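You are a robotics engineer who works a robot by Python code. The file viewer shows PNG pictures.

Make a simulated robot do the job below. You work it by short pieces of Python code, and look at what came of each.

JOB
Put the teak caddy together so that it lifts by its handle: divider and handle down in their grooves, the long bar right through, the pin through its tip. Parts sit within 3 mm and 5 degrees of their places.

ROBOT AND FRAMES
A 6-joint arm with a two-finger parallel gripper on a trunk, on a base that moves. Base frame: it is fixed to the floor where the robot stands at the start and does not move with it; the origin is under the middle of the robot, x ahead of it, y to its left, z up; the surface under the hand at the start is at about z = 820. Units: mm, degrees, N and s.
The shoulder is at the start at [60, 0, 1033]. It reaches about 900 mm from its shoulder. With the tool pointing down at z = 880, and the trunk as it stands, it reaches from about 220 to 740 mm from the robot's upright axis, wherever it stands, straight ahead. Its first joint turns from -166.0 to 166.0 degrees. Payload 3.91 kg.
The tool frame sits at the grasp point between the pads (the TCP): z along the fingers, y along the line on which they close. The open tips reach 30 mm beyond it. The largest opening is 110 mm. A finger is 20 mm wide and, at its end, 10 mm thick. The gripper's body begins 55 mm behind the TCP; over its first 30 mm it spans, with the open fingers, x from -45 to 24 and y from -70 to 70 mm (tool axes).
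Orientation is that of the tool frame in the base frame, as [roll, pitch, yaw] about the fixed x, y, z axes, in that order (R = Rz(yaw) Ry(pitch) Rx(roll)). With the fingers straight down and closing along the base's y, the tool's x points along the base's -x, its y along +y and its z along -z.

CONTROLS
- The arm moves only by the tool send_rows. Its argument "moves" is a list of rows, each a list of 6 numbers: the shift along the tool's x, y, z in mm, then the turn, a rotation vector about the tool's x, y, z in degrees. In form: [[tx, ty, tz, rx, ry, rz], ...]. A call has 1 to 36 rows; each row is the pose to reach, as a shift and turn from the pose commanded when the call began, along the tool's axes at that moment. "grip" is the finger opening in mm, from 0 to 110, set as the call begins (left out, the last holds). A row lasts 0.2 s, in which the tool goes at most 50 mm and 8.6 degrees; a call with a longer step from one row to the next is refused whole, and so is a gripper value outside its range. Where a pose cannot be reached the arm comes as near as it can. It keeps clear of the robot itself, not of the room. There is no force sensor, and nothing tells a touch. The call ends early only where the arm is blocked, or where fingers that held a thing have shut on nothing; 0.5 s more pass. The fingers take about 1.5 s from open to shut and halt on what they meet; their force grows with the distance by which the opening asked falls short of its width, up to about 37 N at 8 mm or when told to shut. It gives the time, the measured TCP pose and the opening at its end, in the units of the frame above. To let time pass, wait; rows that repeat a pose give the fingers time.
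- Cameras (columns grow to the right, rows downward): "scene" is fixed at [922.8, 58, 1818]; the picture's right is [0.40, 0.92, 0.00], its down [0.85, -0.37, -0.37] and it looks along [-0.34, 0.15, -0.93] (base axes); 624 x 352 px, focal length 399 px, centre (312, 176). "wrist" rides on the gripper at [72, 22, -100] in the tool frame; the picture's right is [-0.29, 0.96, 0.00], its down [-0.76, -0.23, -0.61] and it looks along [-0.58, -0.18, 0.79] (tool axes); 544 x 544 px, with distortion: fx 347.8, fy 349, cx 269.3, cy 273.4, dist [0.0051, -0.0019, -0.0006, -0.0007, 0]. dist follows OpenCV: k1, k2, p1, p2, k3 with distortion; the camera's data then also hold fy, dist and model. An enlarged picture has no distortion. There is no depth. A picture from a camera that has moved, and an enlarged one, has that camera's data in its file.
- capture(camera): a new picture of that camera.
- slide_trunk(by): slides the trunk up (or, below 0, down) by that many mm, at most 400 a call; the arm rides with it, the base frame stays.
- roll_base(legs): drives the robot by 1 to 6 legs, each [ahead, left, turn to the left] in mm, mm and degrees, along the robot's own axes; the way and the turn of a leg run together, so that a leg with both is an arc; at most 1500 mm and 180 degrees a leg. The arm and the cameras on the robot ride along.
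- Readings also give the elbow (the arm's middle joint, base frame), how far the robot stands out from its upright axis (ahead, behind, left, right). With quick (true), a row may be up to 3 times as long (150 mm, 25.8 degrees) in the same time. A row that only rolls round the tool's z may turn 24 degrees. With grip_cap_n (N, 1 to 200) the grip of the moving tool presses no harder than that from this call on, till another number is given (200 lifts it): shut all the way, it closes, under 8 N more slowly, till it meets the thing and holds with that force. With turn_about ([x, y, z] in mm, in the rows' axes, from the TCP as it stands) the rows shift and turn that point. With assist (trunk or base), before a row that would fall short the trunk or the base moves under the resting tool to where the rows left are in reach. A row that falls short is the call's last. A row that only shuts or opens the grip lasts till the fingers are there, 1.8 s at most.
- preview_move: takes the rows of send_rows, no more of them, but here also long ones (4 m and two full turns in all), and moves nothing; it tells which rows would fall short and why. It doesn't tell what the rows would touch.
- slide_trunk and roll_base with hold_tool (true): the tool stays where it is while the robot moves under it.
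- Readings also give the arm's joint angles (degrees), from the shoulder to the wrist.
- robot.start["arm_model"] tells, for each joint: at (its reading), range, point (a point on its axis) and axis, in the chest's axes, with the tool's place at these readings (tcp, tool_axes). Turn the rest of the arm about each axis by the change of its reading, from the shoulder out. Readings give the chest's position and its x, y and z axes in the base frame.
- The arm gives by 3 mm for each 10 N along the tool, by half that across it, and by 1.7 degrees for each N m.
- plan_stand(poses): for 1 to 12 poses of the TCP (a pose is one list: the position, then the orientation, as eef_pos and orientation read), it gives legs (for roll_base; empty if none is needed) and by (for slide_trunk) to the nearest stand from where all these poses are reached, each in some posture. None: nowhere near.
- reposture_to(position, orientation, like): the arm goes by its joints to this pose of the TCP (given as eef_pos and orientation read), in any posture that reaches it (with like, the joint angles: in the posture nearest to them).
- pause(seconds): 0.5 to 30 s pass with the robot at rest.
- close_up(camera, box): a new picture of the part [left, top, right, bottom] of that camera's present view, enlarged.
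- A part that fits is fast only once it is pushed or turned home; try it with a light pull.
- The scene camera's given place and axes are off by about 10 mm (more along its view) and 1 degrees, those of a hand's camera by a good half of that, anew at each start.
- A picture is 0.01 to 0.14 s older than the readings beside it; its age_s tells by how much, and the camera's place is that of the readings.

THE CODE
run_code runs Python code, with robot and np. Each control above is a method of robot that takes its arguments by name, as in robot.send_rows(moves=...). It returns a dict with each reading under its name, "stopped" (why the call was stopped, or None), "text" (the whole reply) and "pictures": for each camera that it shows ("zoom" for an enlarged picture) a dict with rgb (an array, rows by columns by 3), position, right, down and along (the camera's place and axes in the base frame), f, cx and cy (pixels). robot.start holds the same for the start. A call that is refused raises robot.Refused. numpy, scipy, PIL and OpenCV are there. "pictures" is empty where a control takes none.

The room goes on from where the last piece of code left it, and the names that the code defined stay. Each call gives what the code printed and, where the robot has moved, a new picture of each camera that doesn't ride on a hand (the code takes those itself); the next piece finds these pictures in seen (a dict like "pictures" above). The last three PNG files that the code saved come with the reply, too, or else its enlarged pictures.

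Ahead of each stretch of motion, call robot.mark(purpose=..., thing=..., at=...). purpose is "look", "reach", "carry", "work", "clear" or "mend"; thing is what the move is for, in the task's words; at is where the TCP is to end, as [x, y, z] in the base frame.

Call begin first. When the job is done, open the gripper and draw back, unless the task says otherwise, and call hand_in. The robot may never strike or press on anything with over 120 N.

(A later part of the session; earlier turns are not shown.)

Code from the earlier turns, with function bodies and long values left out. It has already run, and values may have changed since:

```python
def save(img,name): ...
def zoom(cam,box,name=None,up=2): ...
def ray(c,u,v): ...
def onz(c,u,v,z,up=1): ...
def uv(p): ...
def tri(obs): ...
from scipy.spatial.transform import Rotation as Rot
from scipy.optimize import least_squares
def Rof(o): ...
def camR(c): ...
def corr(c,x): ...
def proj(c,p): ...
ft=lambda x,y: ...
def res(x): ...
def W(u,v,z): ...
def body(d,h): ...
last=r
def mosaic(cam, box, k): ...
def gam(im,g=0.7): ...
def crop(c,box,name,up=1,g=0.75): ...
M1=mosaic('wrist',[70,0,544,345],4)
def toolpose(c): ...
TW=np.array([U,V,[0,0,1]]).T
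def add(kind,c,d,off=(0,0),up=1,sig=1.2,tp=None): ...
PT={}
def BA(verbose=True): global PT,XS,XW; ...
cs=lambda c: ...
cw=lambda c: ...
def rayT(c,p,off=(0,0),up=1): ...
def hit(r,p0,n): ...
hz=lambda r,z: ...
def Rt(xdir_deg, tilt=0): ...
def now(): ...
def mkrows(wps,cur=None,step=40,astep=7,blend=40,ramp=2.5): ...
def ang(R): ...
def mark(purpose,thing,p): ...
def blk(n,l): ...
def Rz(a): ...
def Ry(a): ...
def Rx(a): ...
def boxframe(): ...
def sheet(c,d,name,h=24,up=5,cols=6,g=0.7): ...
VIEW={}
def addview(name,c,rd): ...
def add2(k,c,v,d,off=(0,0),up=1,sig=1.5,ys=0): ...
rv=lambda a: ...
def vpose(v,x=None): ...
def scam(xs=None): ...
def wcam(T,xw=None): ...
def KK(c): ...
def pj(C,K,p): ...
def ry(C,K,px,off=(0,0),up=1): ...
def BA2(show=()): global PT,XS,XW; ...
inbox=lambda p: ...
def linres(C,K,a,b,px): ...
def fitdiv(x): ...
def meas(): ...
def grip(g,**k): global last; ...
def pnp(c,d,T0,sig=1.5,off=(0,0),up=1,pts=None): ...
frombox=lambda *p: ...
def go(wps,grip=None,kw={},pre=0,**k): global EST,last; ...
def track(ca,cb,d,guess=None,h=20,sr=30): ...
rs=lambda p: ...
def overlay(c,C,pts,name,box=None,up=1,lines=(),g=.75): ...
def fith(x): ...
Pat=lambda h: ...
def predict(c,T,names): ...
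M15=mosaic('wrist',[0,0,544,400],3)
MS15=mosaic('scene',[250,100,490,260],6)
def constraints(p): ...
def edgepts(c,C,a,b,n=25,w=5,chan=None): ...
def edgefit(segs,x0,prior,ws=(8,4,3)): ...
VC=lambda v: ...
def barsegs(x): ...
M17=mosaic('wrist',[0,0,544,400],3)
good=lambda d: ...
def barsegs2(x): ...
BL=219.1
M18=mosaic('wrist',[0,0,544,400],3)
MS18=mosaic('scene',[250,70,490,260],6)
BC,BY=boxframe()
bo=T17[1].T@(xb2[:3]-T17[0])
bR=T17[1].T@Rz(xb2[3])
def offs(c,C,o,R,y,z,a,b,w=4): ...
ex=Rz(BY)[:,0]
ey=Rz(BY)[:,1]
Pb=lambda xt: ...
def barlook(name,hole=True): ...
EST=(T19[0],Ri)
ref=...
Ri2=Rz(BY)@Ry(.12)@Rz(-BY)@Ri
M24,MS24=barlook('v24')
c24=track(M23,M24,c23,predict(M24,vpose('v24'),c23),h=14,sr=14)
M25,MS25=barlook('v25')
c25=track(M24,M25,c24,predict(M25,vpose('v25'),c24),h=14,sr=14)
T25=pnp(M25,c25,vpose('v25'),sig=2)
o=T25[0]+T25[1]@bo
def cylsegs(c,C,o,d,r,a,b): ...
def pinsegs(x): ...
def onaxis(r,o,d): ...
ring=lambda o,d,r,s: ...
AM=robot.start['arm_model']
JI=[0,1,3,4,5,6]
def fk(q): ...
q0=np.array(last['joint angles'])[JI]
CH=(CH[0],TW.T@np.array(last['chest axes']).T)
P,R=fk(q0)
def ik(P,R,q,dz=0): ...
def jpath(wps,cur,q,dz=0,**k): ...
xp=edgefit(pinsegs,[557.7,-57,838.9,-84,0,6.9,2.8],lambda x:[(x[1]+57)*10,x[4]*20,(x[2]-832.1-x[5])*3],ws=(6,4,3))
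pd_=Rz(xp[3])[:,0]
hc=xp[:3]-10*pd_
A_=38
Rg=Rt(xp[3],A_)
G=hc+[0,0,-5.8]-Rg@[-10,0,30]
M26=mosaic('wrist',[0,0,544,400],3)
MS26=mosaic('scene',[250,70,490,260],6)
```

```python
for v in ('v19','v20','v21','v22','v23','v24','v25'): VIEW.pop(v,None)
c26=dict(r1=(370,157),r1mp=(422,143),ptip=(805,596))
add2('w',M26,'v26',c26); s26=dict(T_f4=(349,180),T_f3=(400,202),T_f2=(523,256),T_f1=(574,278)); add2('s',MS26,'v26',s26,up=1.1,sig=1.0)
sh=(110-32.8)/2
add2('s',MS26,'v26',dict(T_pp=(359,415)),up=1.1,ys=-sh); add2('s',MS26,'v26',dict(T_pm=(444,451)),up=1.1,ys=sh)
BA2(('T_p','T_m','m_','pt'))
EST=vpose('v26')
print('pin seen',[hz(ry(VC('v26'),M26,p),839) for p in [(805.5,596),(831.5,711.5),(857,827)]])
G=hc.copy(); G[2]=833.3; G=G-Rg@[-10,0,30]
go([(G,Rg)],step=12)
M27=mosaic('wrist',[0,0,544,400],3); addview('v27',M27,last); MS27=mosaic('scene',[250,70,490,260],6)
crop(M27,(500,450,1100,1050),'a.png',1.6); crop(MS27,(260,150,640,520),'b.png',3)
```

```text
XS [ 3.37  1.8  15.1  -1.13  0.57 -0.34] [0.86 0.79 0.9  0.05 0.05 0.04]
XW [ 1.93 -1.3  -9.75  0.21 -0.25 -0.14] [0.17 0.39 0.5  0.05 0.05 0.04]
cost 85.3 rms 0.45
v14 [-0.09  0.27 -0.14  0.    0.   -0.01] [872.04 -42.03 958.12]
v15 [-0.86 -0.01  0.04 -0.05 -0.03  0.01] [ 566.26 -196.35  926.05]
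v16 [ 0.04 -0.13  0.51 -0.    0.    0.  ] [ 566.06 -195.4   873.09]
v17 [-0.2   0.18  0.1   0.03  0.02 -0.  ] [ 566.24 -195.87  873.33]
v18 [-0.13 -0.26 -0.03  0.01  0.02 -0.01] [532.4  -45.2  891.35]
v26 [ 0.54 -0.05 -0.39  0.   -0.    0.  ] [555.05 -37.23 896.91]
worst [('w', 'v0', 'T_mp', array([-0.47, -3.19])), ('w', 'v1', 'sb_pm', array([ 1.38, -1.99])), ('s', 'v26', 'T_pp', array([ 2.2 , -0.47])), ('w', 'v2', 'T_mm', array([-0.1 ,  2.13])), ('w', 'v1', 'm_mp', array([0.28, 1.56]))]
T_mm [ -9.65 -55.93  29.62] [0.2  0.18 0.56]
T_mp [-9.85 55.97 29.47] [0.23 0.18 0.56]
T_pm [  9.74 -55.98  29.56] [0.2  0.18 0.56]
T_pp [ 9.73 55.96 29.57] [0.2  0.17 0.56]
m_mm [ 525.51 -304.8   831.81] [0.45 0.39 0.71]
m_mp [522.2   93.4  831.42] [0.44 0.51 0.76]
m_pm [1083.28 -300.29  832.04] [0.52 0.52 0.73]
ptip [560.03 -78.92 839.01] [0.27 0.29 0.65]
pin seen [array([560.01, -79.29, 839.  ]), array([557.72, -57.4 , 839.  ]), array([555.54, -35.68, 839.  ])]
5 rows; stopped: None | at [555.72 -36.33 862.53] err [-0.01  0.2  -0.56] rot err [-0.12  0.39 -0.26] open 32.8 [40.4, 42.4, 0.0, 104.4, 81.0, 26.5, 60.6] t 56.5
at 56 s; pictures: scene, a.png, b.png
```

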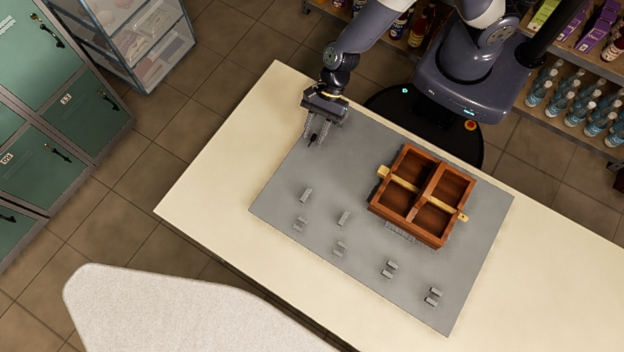

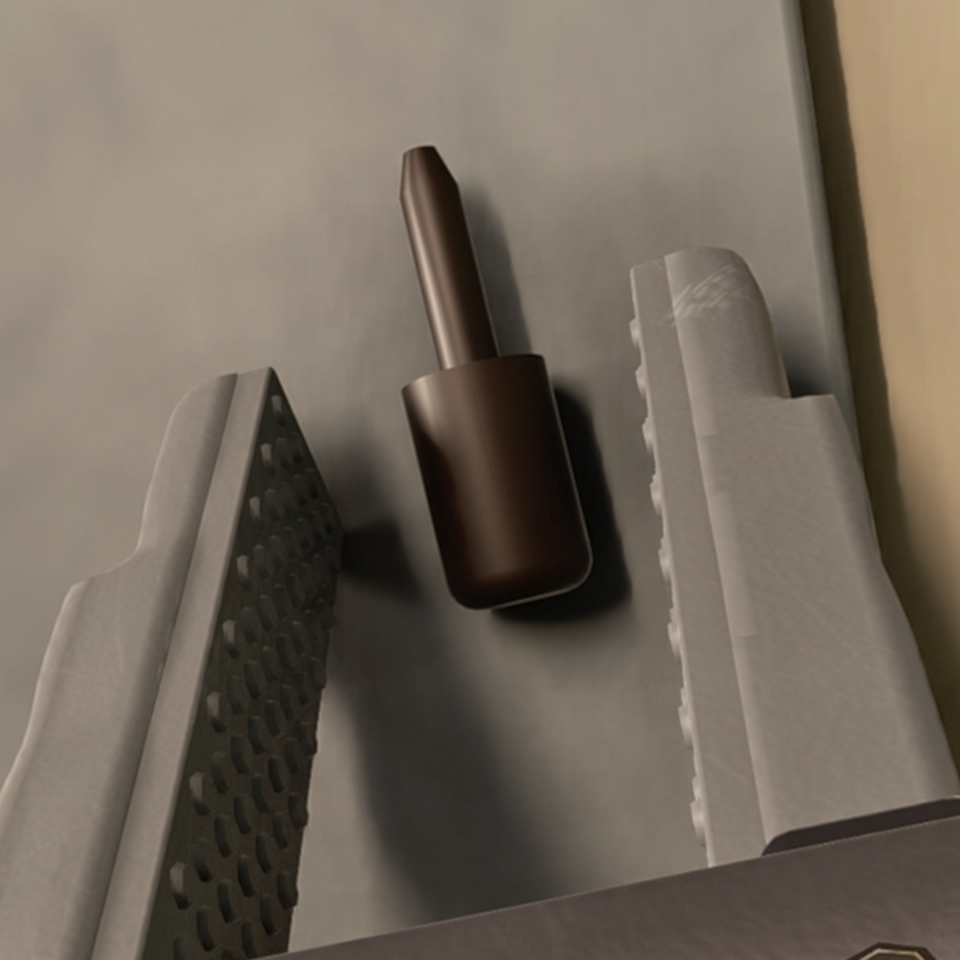

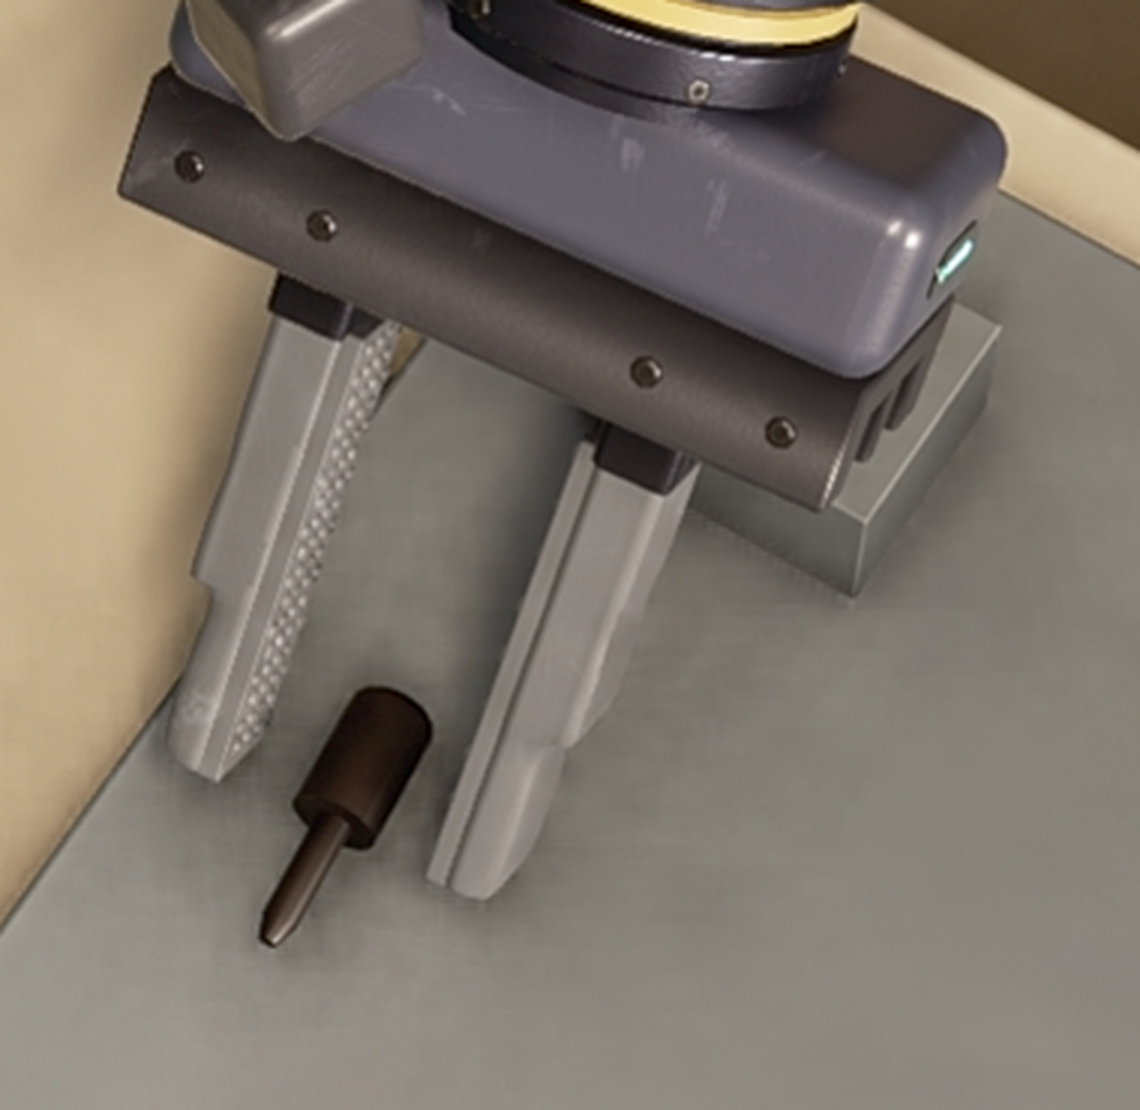

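```python
grip(0)
M28=mosaic('wrist',[0,0,544,400],3); addview('v28',M28,last); MS28=mosaic('scene',[250,70,490,260],6)
crop(M28,(500,450,1100,1050),'a.png',1.6); crop(MS28,(260,150,640,520),'b.png',3)
s27={k:np.array(p)/3+(260,150)-.33 for k,p in dict(T_f4=(189,165),T_f3=(321,225),T_f2=(647,371),T_f1=(781,432)).items()}
c27=track(M26,M27,c26,predict(M27,vpose('v27'),c26),h=12,sr=12); print(c27)
add2('w',M27,'v27',c27); add2('s',MS27,'v27',s27,sig=1)
c28=track(M27,M28,{k:p for k,p in c27.items() if k!='ptip'},h=12,sr=8); s28=track(MS27,MS28,s27,h=8,sr=6); add2('w',M28,'v28',c28); add2('s',MS28,'v28',s28,sig=1)
BA2()
```

```text
grip 12.6 None [555.4  -35.97 861.14] err [-0.33  0.57 -1.96]
{'r1': array([239.06,  22.94]), 'ptip': array([763.65, 543.13])}
XS [ 3.5   1.63 14.73 -1.14  0.56 -0.34] [0.85 0.77 0.88 0.05 0.05 0.04]
XW [ 1.95 -1.04 -9.98  0.21 -0.26 -0.15] [0.17 0.37 0.49 0.05 0.05 0.04]
cost 88.2 rms 0.45
v16 [ 0.03 -0.2   0.47 -0.    0.    0.  ] [ 566.05 -195.47  873.06]
v17 [-0.2   0.11  0.07  0.03  0.02 -0.  ] [ 566.24 -195.93  873.3 ]
v18 [-0.12 -0.37  0.01  0.01  0.02 -0.02] [532.41 -45.31 891.39]
v26 [ 0.49 -0.34 -0.4  -0.    0.   -0.01] [555.   -37.52 896.9 ]
v27 [-0.18  0.29  0.03  0.01 -0.02  0.03] [555.54 -36.04 862.57]
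v28 [ 0.52  0.48  0.11 -0.01  0.01 -0.  ] [555.92 -35.49 861.25]
worst [('w', 'v0', 'T_mp', array([-0.46, -3.32])), ('w', 'v1', 'sb_pm', array([ 1.38, -1.99])), ('s', 'v26', 'T_pp', array([ 2.18, -0.43])), ('w', 'v2', 'T_mm', array([-0.11,  2.04])), ('w', 'v1', 'm_mp', array([0.28, 1.55]))]
at 57 s; pictures: scene, a.png, b.png
```

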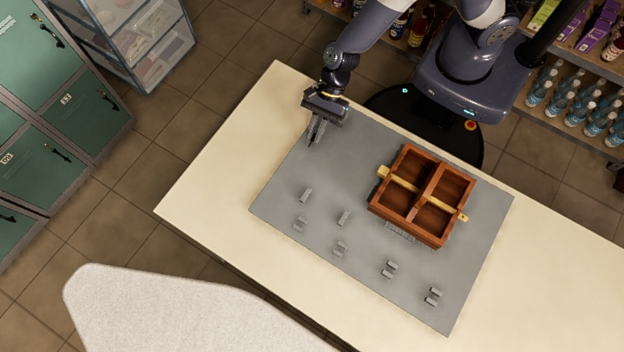

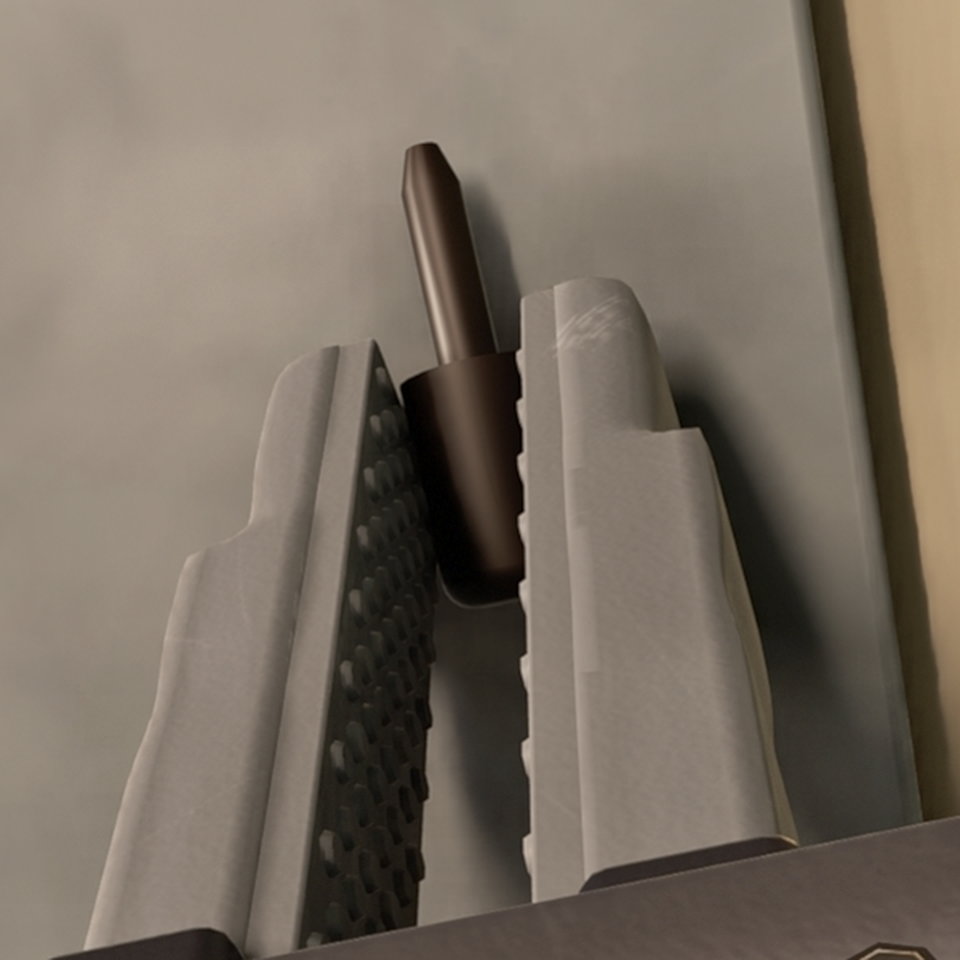

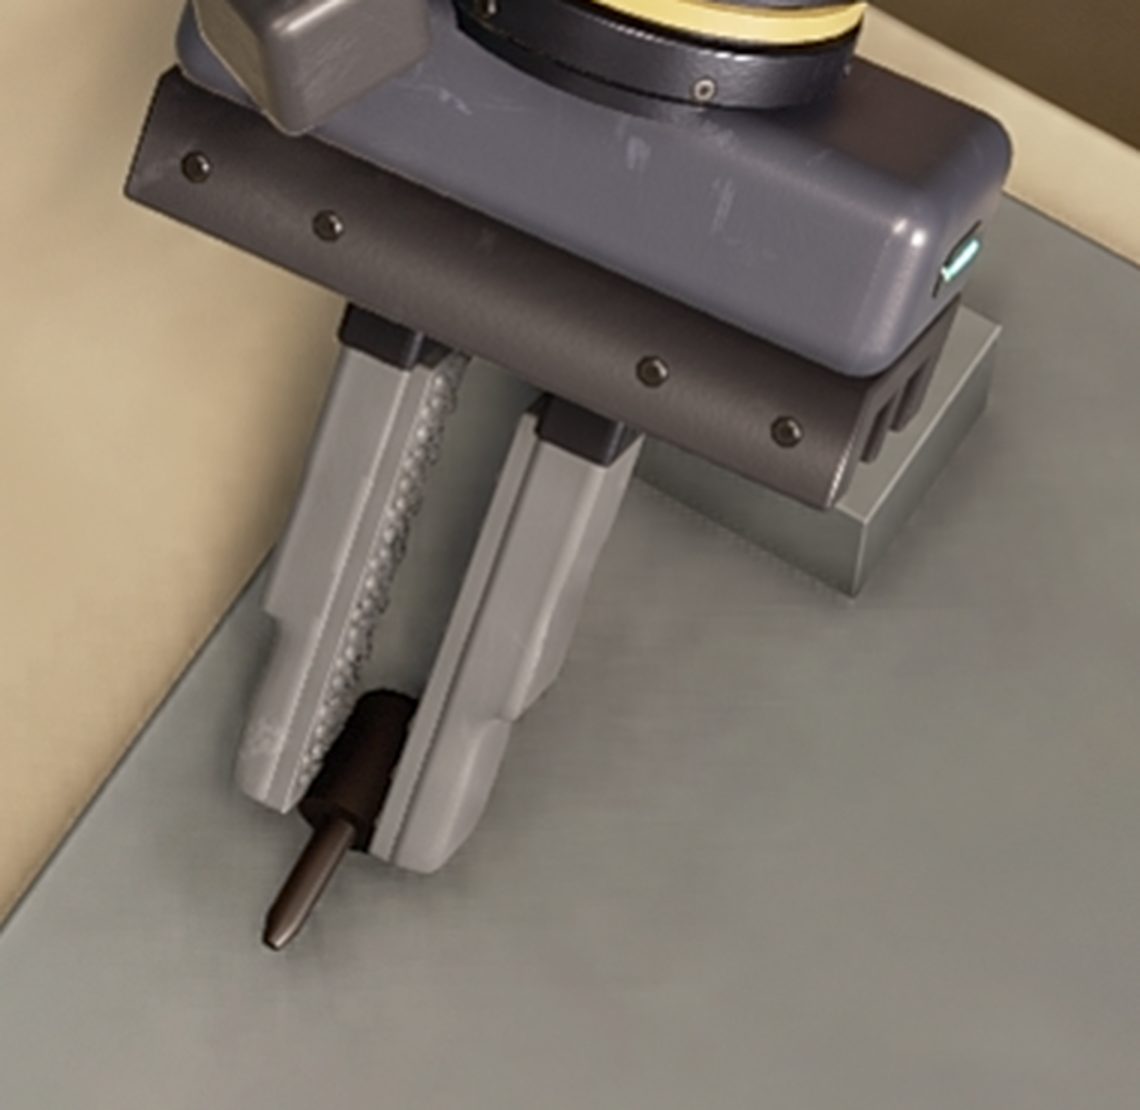

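```python
BC,BY=boxframe(); print(BC,BY)
T28=vpose('v28')
tipW,e=tri([ry(VC('v28'),M28,(422.5,145),(500,450),1.6),ry(scam(),MS28,(273,941),(260,150),3)]); print('tip',tipW,e,PT['ptip'])
def shank(x):
    o=x[:3]; d=Rz(x[3])@Ry(x[4])@[1,0,0]
    return cylsegs(M28,VC('v28'),o,d,2.85,-19,-5)+cylsegs(MS28,scam(),o,d,2.85,-15,-5)
xs_=edgefit(shank,[*tipW,-84,0],lambda x:list((x[:3]-tipW)/.3)+[x[4]/1.0],ws=(4,3)); print(xs_)
pt_t=T28[1].T@(xs_[:3]-T28[0]); pd_t=T28[1].T@(Rz(xs_[3])@Ry(xs_[4])@[1,0,0]); print(pt_t,pd_t*100)
aa=np.degrees(np.arctan2(pd_t[2],pd_t[0])); print(aa)
HOLE=hz(ry(scam(),MS26,(1404.5,967.5),up=1.1),BC[2]-14.3); print(inbox(HOLE))
Rf=Rt(BY,aa-90); print(Rf@pd_t)
Pf=lambda h:HOLE+[0,0,h]-Rf@pt_t
from scipy.spatial.transform import Slerp
SL=Slerp([0,1],Rot.from_matrix([Rg,Rf])); sl=lambda t:SL(t).as_matrix()
EST=(T28[0]*.5+G*.5,Rg)
wps=[(G+[5,0,70],sl(.03)),(np.array([790,-35,1062.]),sl(.55)),(np.array([1010,-40,1062.]),sl(.93)),(Pf(45),Rf),(Pf(7),Rf)]; kw_=dict(blend=[45,90,90,30])
J=jpath(wps,EST,np.array(last['joint angles'])[JI],**kw_)
body_=np.array([pt_t]+[[x,y,z] for x in(-45,24) for y in(-70,0,70) for z in(-55,-100)]+[[90,25,-100],[90,25,-125],[10,17,30],[-10,-17,30],[-10,17,30],[10,-17,30]])
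for r_,j in zip(mkrows(wps,EST,**kw_),J):
    P=EST[0]+EST[1]@r_[:3];R=EST[1]@rv(r_[3:]); B=P+body_@R.T; print(P.round(),B[B[:,2].argmin()].round(),j.round())
print(robot.preview_move(moves=mkrows(wps,EST,**kw_))['text'])
```

```text
[872.35 -42.79 887.99] 0.4720906657540164
tip [560.26 -78.77 839.47] [0.29, 0.29] [559.89 -79.05 839.34]
edges [(25, -1.3), (22, 2.6), (25, -0.8), (25, 1.0)]
[560.26 -78.77 839.3  -83.74  -0.41]
[20.34  0.19 44.28] [78.64 -0.42 61.77]
38.14663234626223
[108.81  -0.63 -14.3 ]
[-0.  0. -1.]
[557. -36. 878.] [575. -44. 848.] [ 40.  40. 104.  74.  27.  67.]
[561. -36. 908.] [578. -44. 877.] [ 39.  35. 104.  63.  28.  78.]
[578. -36. 941.] [594. -41. 909.] [ 36.  30. 103.  47.  29.  94.]
[603. -36. 957.] [617. -38. 924.] [ 31.  26. 104.  32.  29. 107.]
[628. -36. 971.] [640. -35. 937.] [ 26.  23. 103.  19.  31. 119.]
[654. -36. 985.] [660. -70. 951.] [ 20.  20. 103.   7.  35. 129.]
[ 679.  -36. 1000.] [685. -67. 962.] [ 14.  19. 101.  -2.  40. 136.]
[ 704.  -36. 1014.] [709. -64. 974.] [  9.  18.  99.  -9.  46. 141.]
[ 730.  -35. 1028.] [734. -61. 987.] [  3.  17.  97. -14.  53. 144.]
[ 756.  -35. 1041.] [758. -58. 998.] [ -3.  18.  94. -18.  60. 146.]
[ 783.  -35. 1051.] [ 784.  -55. 1006.] [ -8.  19.  91. -22.  67. 147.]
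[ 813.  -36. 1057.] [ 811.  -52. 1012.] [-14.  21.  87. -24.  73. 148.]
[ 844.  -36. 1061.] [ 840.  -50. 1015.] [-19.  24.  84. -27.  79. 148.]
[ 877.  -37. 1062.] [ 870.  -48. 1015.] [-24.  28.  80. -28.  85. 147.]
[ 910.  -38. 1062.] [ 900.  -46. 1015.] [-29.  32.  75. -30.  91. 145.]
[ 943.  -38. 1062.] [ 931.  -45. 1015.] [-33.  36.  70. -32.  97. 143.]
[ 976.  -39. 1061.] [ 961.  -43. 1015.] [-37.  41.  64. -33. 102. 140.]
[1001.  -40. 1045.] [ 983.  -42. 1000.] [-40.  46.  60. -35. 106. 137.]
[1006.  -41. 1008.] [986. -42. 963.] [-41.  50.  60. -36. 104. 136.]
[1004.  -42.  969.] [982. -42. 926.] [-41.  54.  62. -37. 101. 137.]
[1003.  -42.  939.] [981. -43. 896.] [-41.  57.  62. -37.  98. 138.]
[1003.  -42.  924.] [981. -43. 881.] [-41.  58.  63. -37.  97. 139.]
every row is in reach
at 57 s; pictures: scene
```

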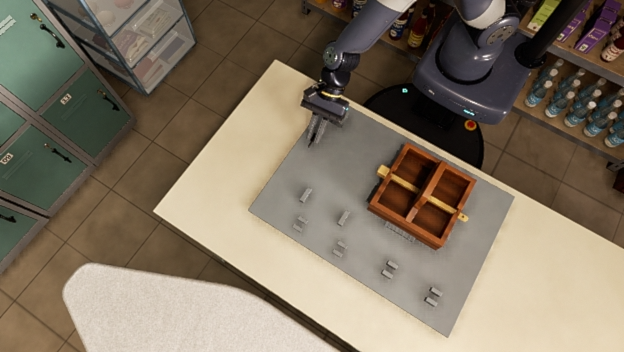

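```python
mark('carry','pin',Pf(-21.8))
go(wps,**kw_,ramp=3)
M29=mosaic('wrist',[0,0,544,400],3); crop(M29,(0,0,1632,1200),'a.png',1); addview('v29',M29,last)
MS29=mosaic('scene',[360,130,570,280],6); crop(MS29,(420,300,1020,800),'b.png',2.3)
Z29=mosaic('wrist',[205,130,296,221],6); crop(Z29,(0,0,546,546),'c.png',2)
```

```text
22 rows; stopped: None | at [1005.34  -42.76  924.16] err [ 1.91 -0.61  0.12] rot err [-0.09  0.04 -0.24] open 12.6 [-41.2, 58.3, 0.0, 62.6, -36.6, 97.3, 139.6] t 62.1
at 62 s; pictures: scene, a.png, b.png, c.png
```

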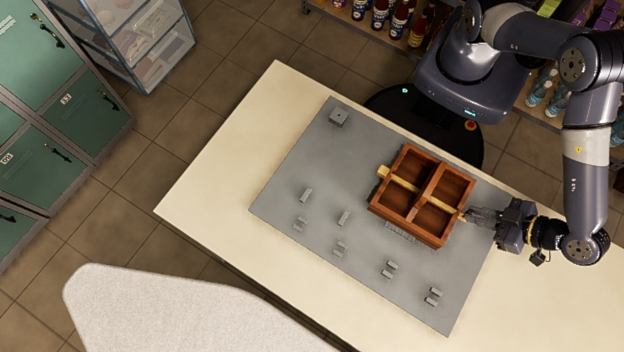

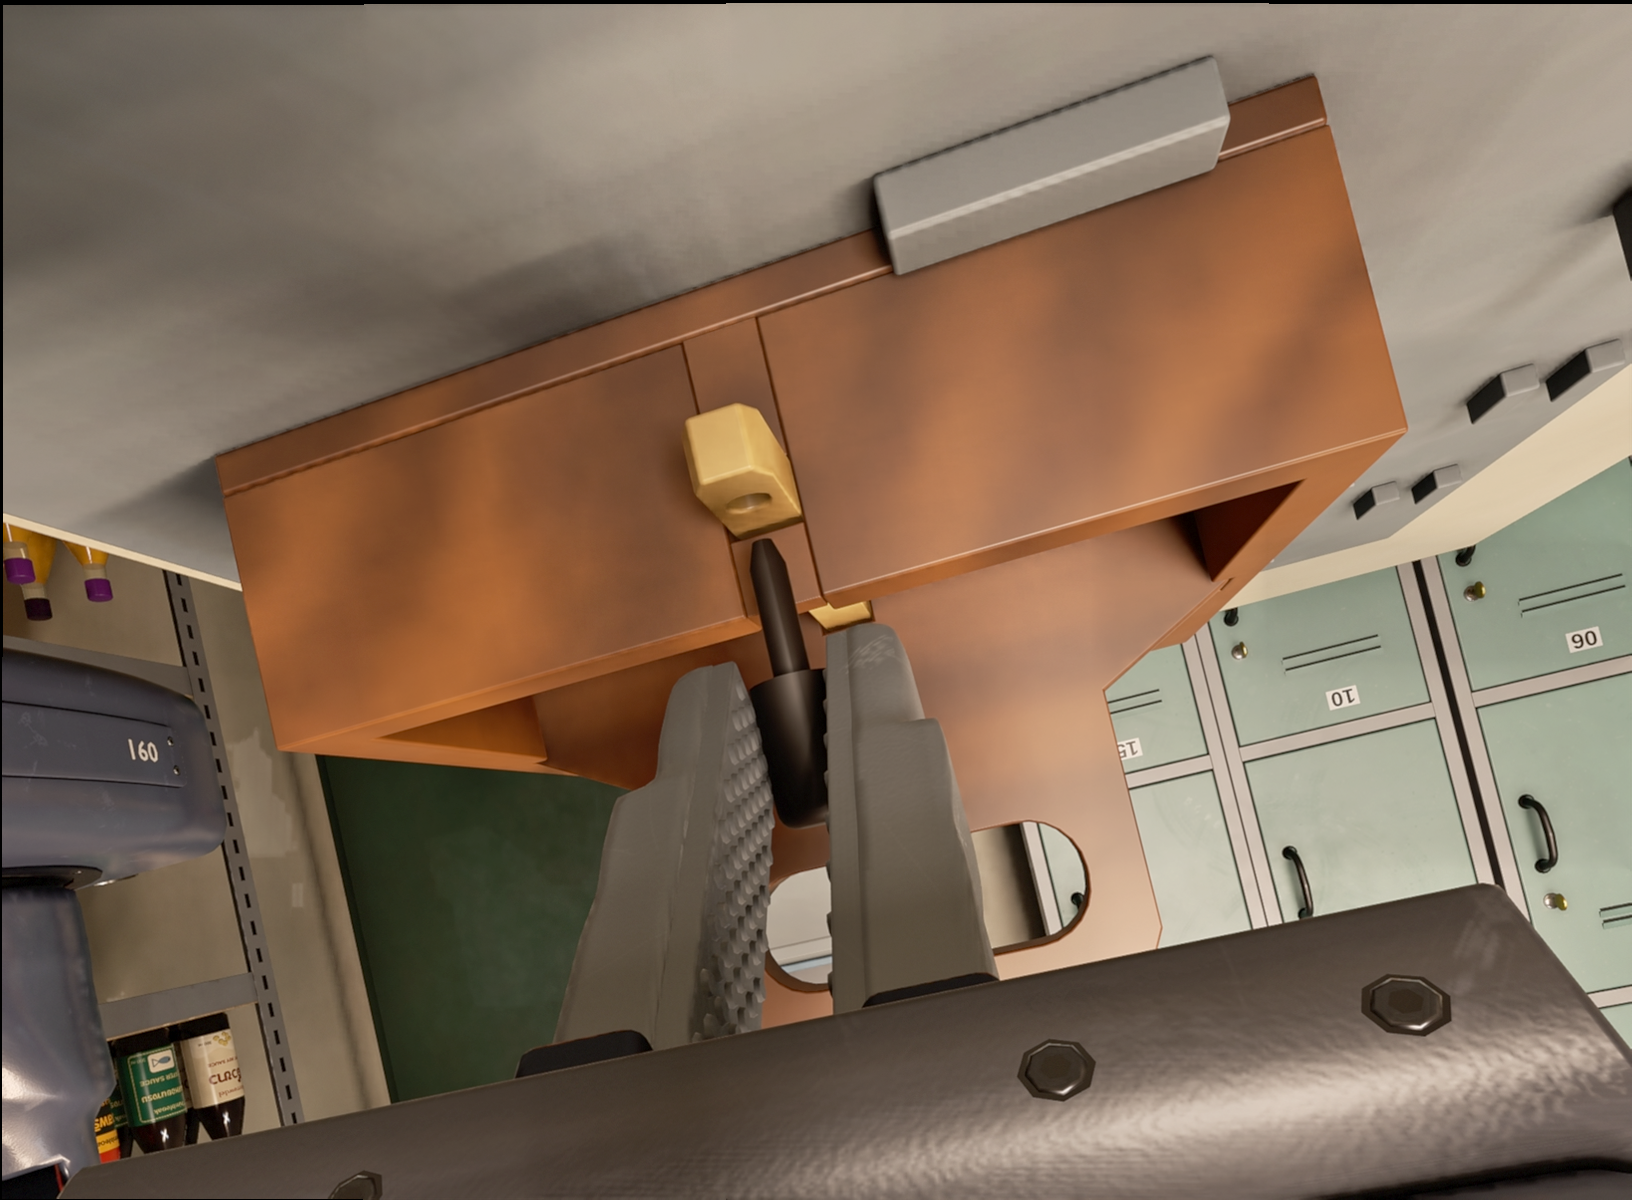

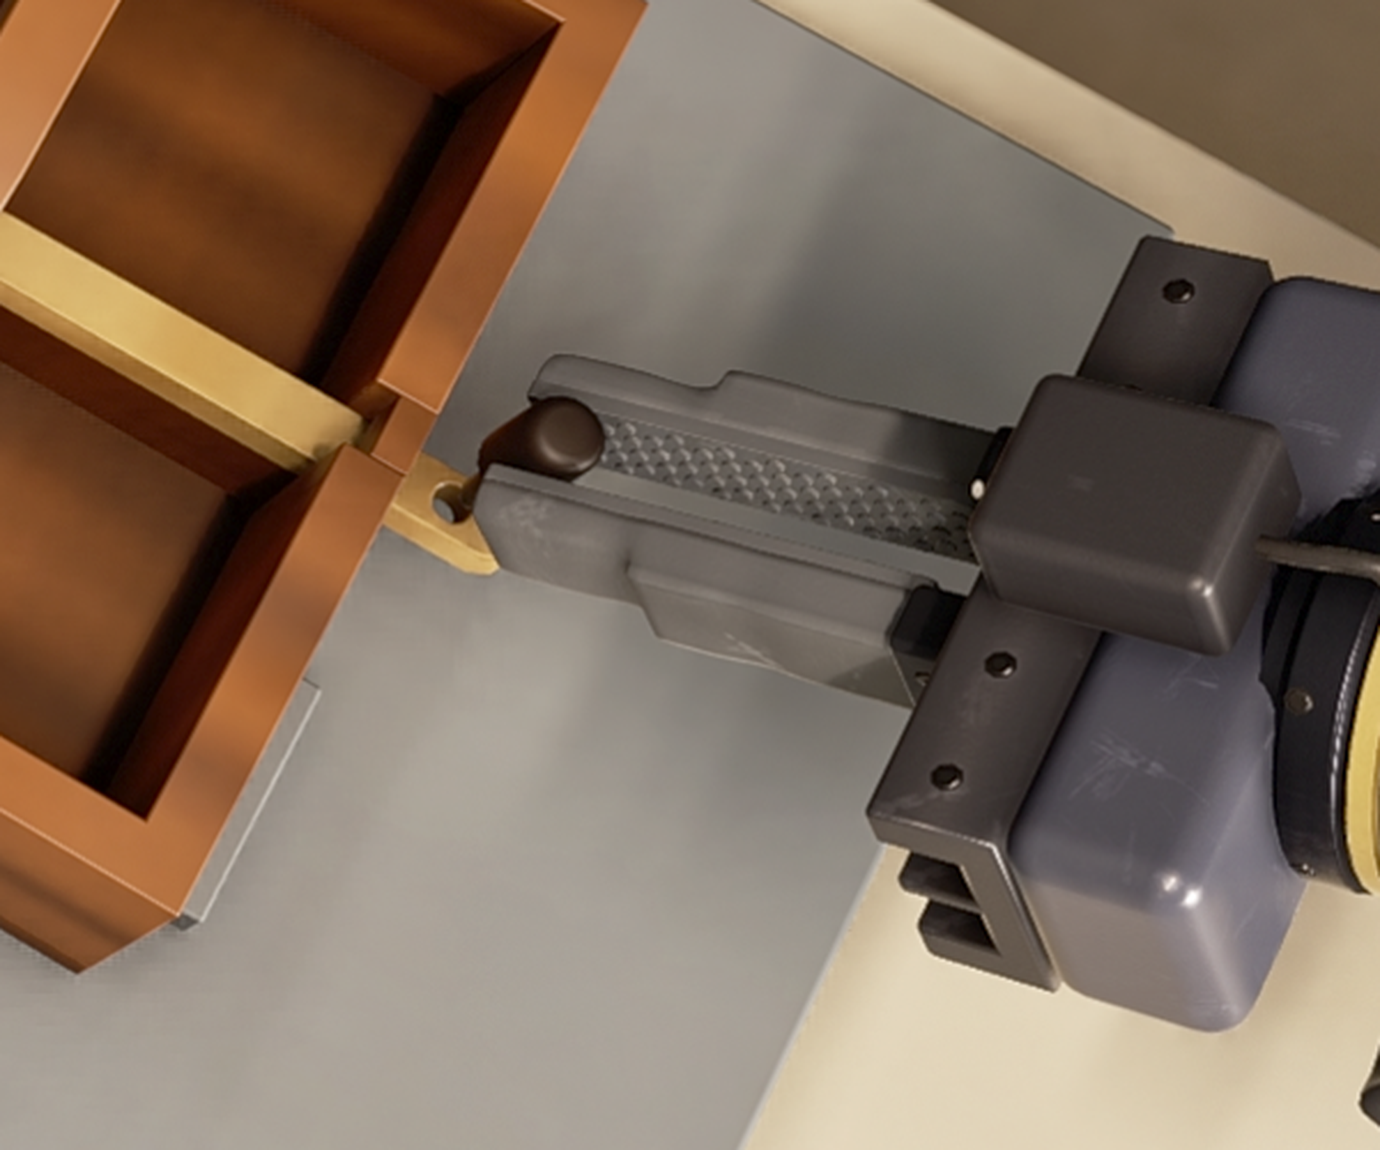

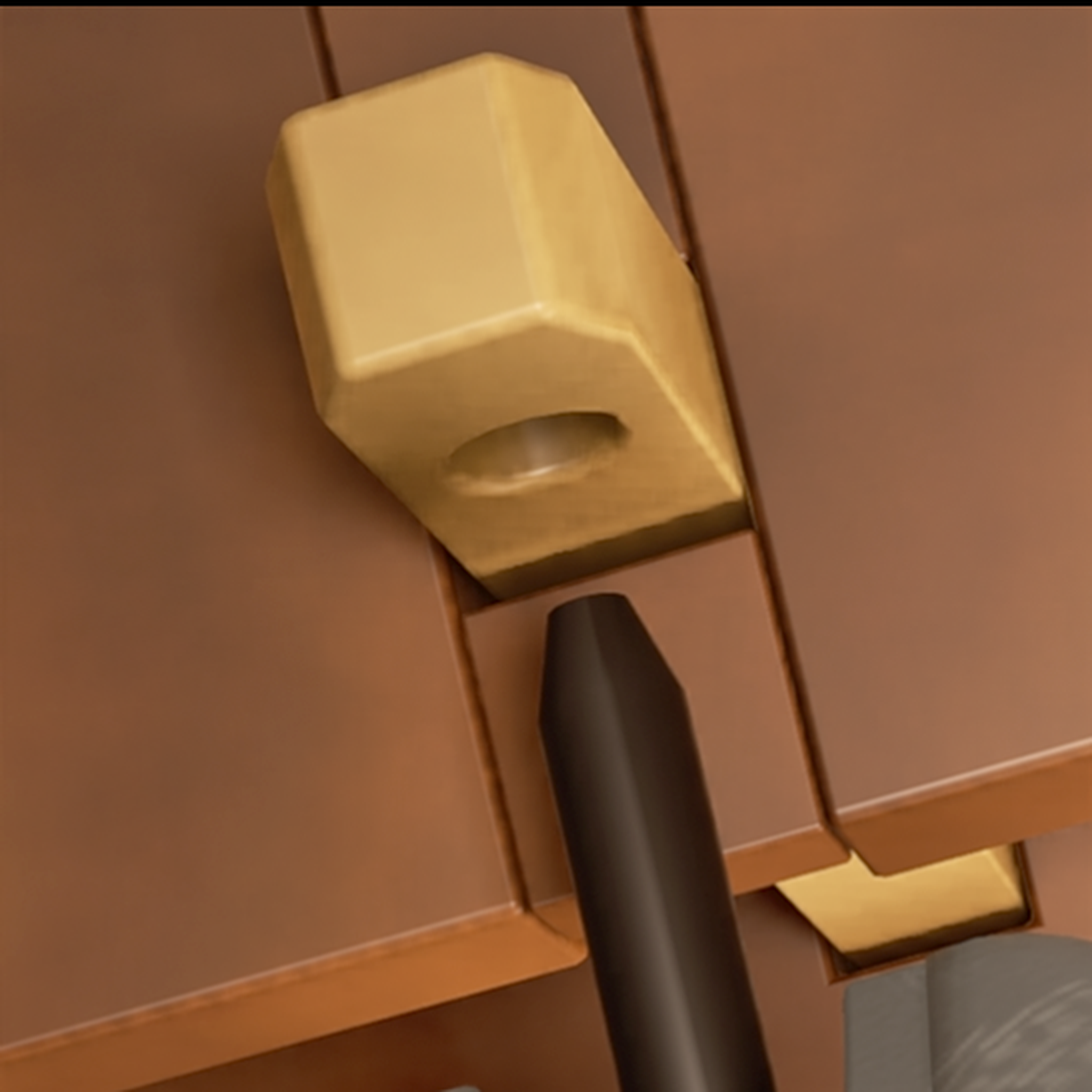

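```python
cn=('o_mp','o_pp','o_pm','o_mm','i_mm','i_pp','i_pm','i_mp'); d0={n:pj(scam(),MS18,PT[n])-.5 for n in cn}; d1=track(MS18,MS26,d0,h=10,sr=6)
shift={n:hz(ry(scam(),MS26,d1[n]+.5),PT[n][2])-PT[n] for n in d1}; print(shift)
shp=np.mean([shift[n] for n in shift if n[2]=='p'],0)
c29=dict(o_pp=(277,750),o_pm=(1408,429),b_pp=(215,456),b_pm=(1315,73),i_pp=(382,738),i_pm=(1302,480))
s29=dict(T_s1=(1179,290),T_s3=(1000,663),T_s4=(946,776))
def loc(M,cw_,Ms,ss,T0):
    def f(x):
        T=(T0[0]+x[:3],rv(x[3:])@T0[1])
        return np.r_[np.concatenate([(pj(wcam(T),M,PT[n]+shp)-p-.5)/2 for n,p in cw_.items()]),np.concatenate([(pj(scam(),Ms,T[0]+T[1]@PT[n])-p-.5)/1.2 for n,p in ss.items()]),x/[.6,.6,.6,.06,.06,.06]]
    s=least_squares(f,np.zeros(6),loss='soft_l1'); print('loc',s.x,s.fun[:-6].round(1)); return T0[0]+s.x[:3],rv(s.x[3:])@T0[1]
s29={k:(np.array(p)+.5)/2.3+(420,300)-.5 for k,p in s29.items()}
T29=loc(M29,c29,MS29,s29,vpose('v29'))
H2,e=tri([ry(wcam(T29),Z29,(537.5,452.5),up=2),ry(scam(),MS26,(1404.5,967.5),up=1.1)]); print('hole',inbox(H2),e)
tp=T29[0]+T29[1]@pt_t; print('tip kin',inbox(tp),'px',2*pj(wcam(T29),Z29,tp),'dir',Rz(-BY)@T29[1]@pd_t*100)
top=tp-43.8*T29[1]@pd_t; print('top kin',inbox(top),'scene',inbox(hz(ry(scam(),MS29,(565,435),(420,300),2.3),top[2]-1)))
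dd=T29[1]@pd_t
overlay(MS29,scam(),{},'a.png',(580,440,720,560),8,[ring(tp,dd,6.9,-42),ring(tp,dd,6.9,-21.8),ring(tp,dd,2.85,-4),ring(H2,dd,3.3,0)],g=.55)
overlay(Z29,wcam(T29),{},'b.png',None,2,[ring(tp,dd,1.5,0),ring(tp,dd,2.85,-4),ring(H2,dd,3.3,0),ring(tp,dd,2.85,tp[2]-H2[2])])
```

```text
{'o_mp': array([ 0.24, -0.32,  0.  ]), 'o_pp': array([ 0.33, -0.06,  0.  ]), 'o_pm': array([0.37, 0.  , 0.  ]), 'o_mm': array([ 0.35, -0.11,  0.  ]), 'i_mm': array([ 0.39, -0.14,  0.  ]), 'i_pp': array([ 0.36, -0.11,  0.  ]), 'i_pm': array([ 0.42, -0.08,  0.  ]), 'i_mp': array([ 0.24, -0.2 ,  0.  ])}
loc [-0.36  0.04 -0.07 -0.03  0.01 -0.02] [ 0.8 -0.5 -0.3  0.9  0.2 -0.6 -0.4  1.  -4.8  0.   1.7 -1.2 -0.2 -0.1
 -0.1  0.1  0.2 -0. ]
hole [108.81  -0.46 -14.21] [0.19, 0.19]
tip kin [110.32  -1.19  -7.23] px [591.48 608.88] dir [  -0.08    0.23 -100.  ]
top kin [110.35  -1.29  36.57] scene [109.8   -1.61  35.57]
at 62 s; pictures: a.png, b.png
```

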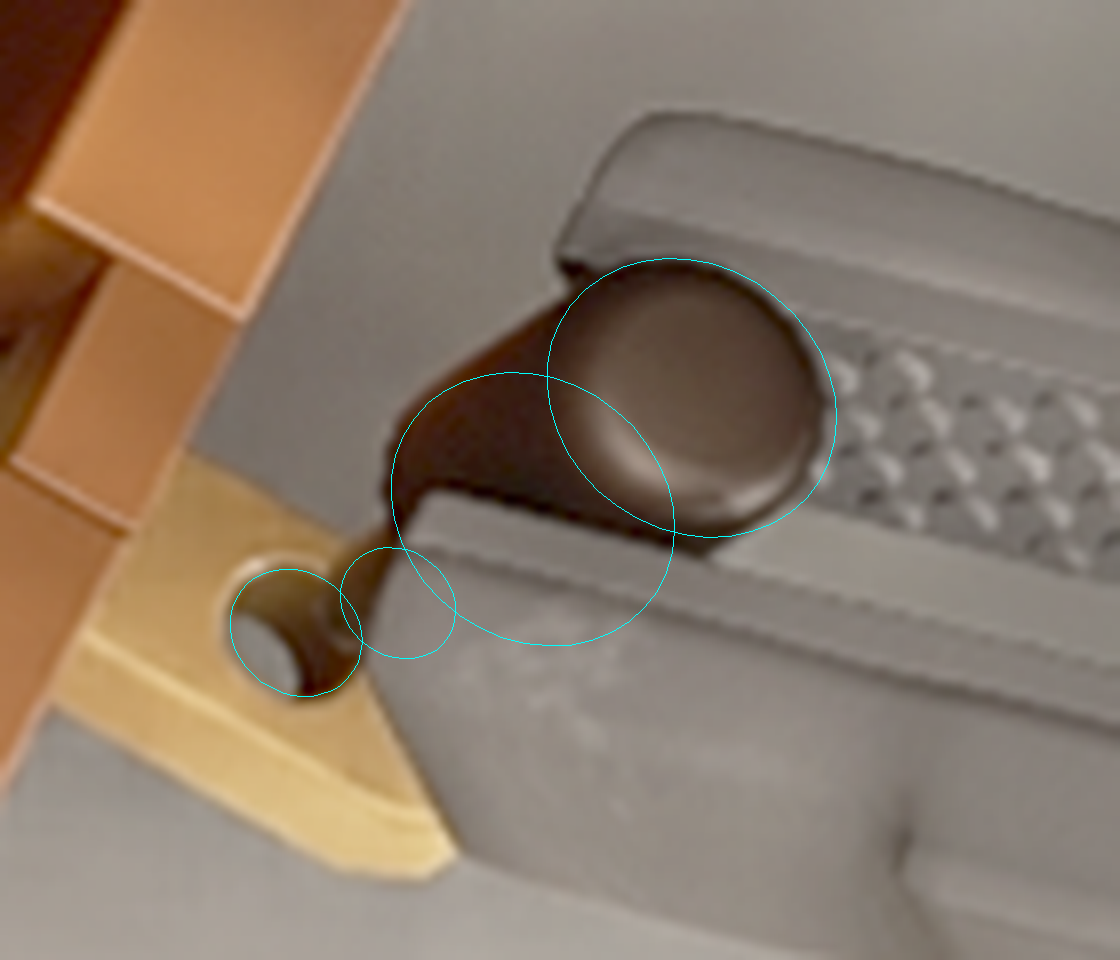

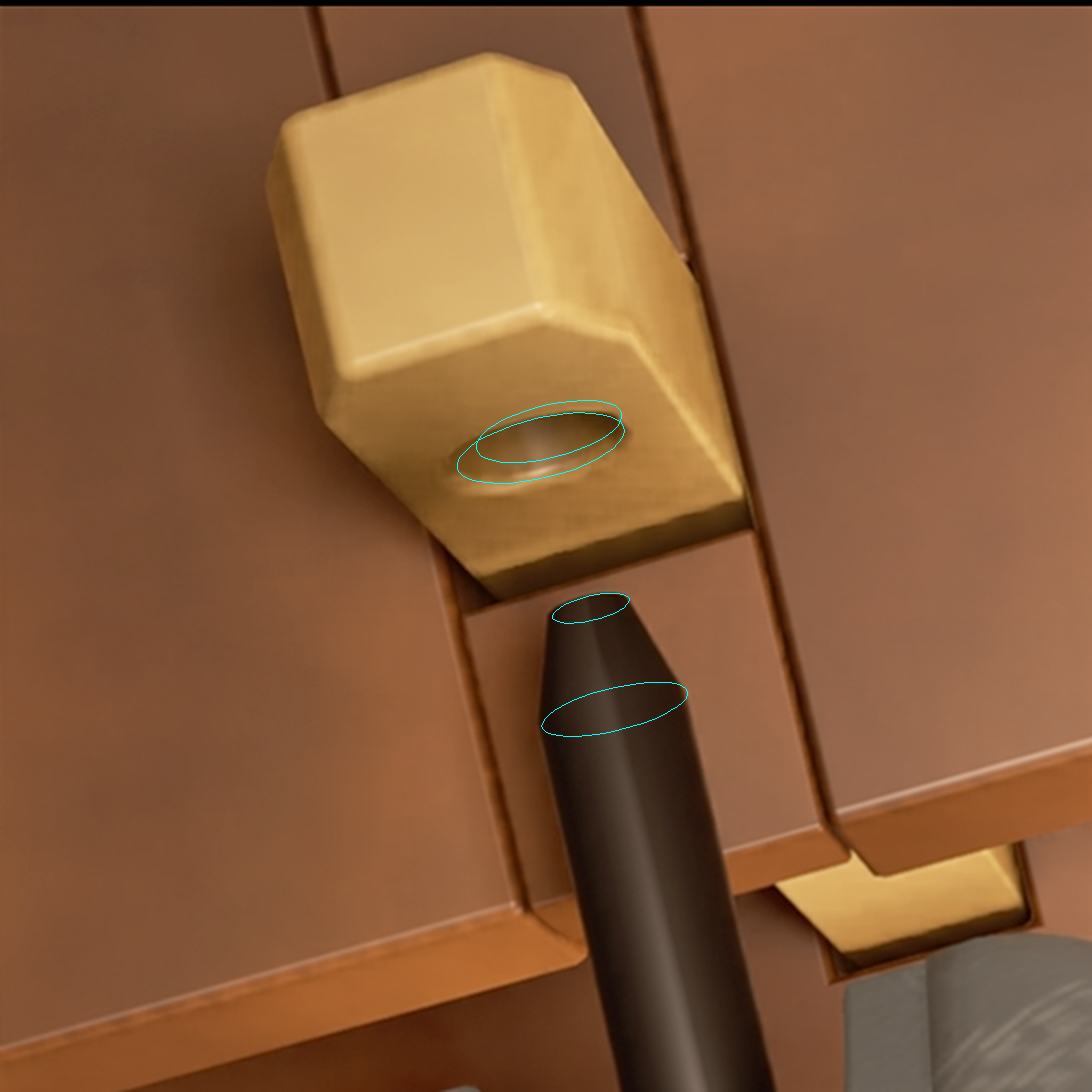

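```python
EST=(T29[0],Rf); Pc=T29[0]-1.05*ex+.65*ey
go([(Pc+[0,0,-3.5],Rf),(Pc+[0,0,-15],Rf)],step=4.5,blend=1,ramp=1.3)
def pinlook(name,Mp,cp,Msp,sp):
    M=mosaic('wrist',[0,0,544,400],3); addview(name,M,last); Ms=mosaic('scene',[360,130,570,280],6); Z=mosaic('wrist',[205,150,296,241],6)
    T=vpose(name); c=track(Mp,M,cp,predict(M,T,cp),h=14,sr=16); s=track(Msp,Ms,sp,{n:pj(scam(),Ms,T[0]+T[1]@PT[n]) for n in sp},h=9,sr=8)
    T=loc(M,c,Ms,s,T); print('tip',inbox(T[0]+T[1]@pt_t)-inbox(H2)-[.45,0,0],'dir',T[1]@pd_t*100)
    crop(Z,(0,0,546,546),'a.png',2); crop(Ms,(520,400,780,600),'b.png',4.5,g=.6); return M,c,Ms,s,T,Z
c29.pop('i_pp')
M30,c30,MS30,s30,T30,Z30=pinlook('v30',M29,c29,MS29,s29)
```

```text
4 rows; stopped: None | at [1002.33  -42.98  909.36] err [-1.59 -0.91  0.27] rot err [-0.11  0.12 -0.3 ] open 12.6 [-41.0, 59.6, 0.0, 63.2, -36.6, 95.8, 140.6] t 63.6
loc [ 0.37  0.38 -0.39 -0.01 -0.01 -0.01] [-4.4  0.2  0.3 -0.7 -0.3  0.9  5.  -2.3 -0.2  0.2 -0.2  0.5  0.2  0.3]
tip [-1.27 -0.59 -8.1 ] dir [  -0.2    0.2 -100. ]
at 64 s; pictures: scene, a.png, b.png
```

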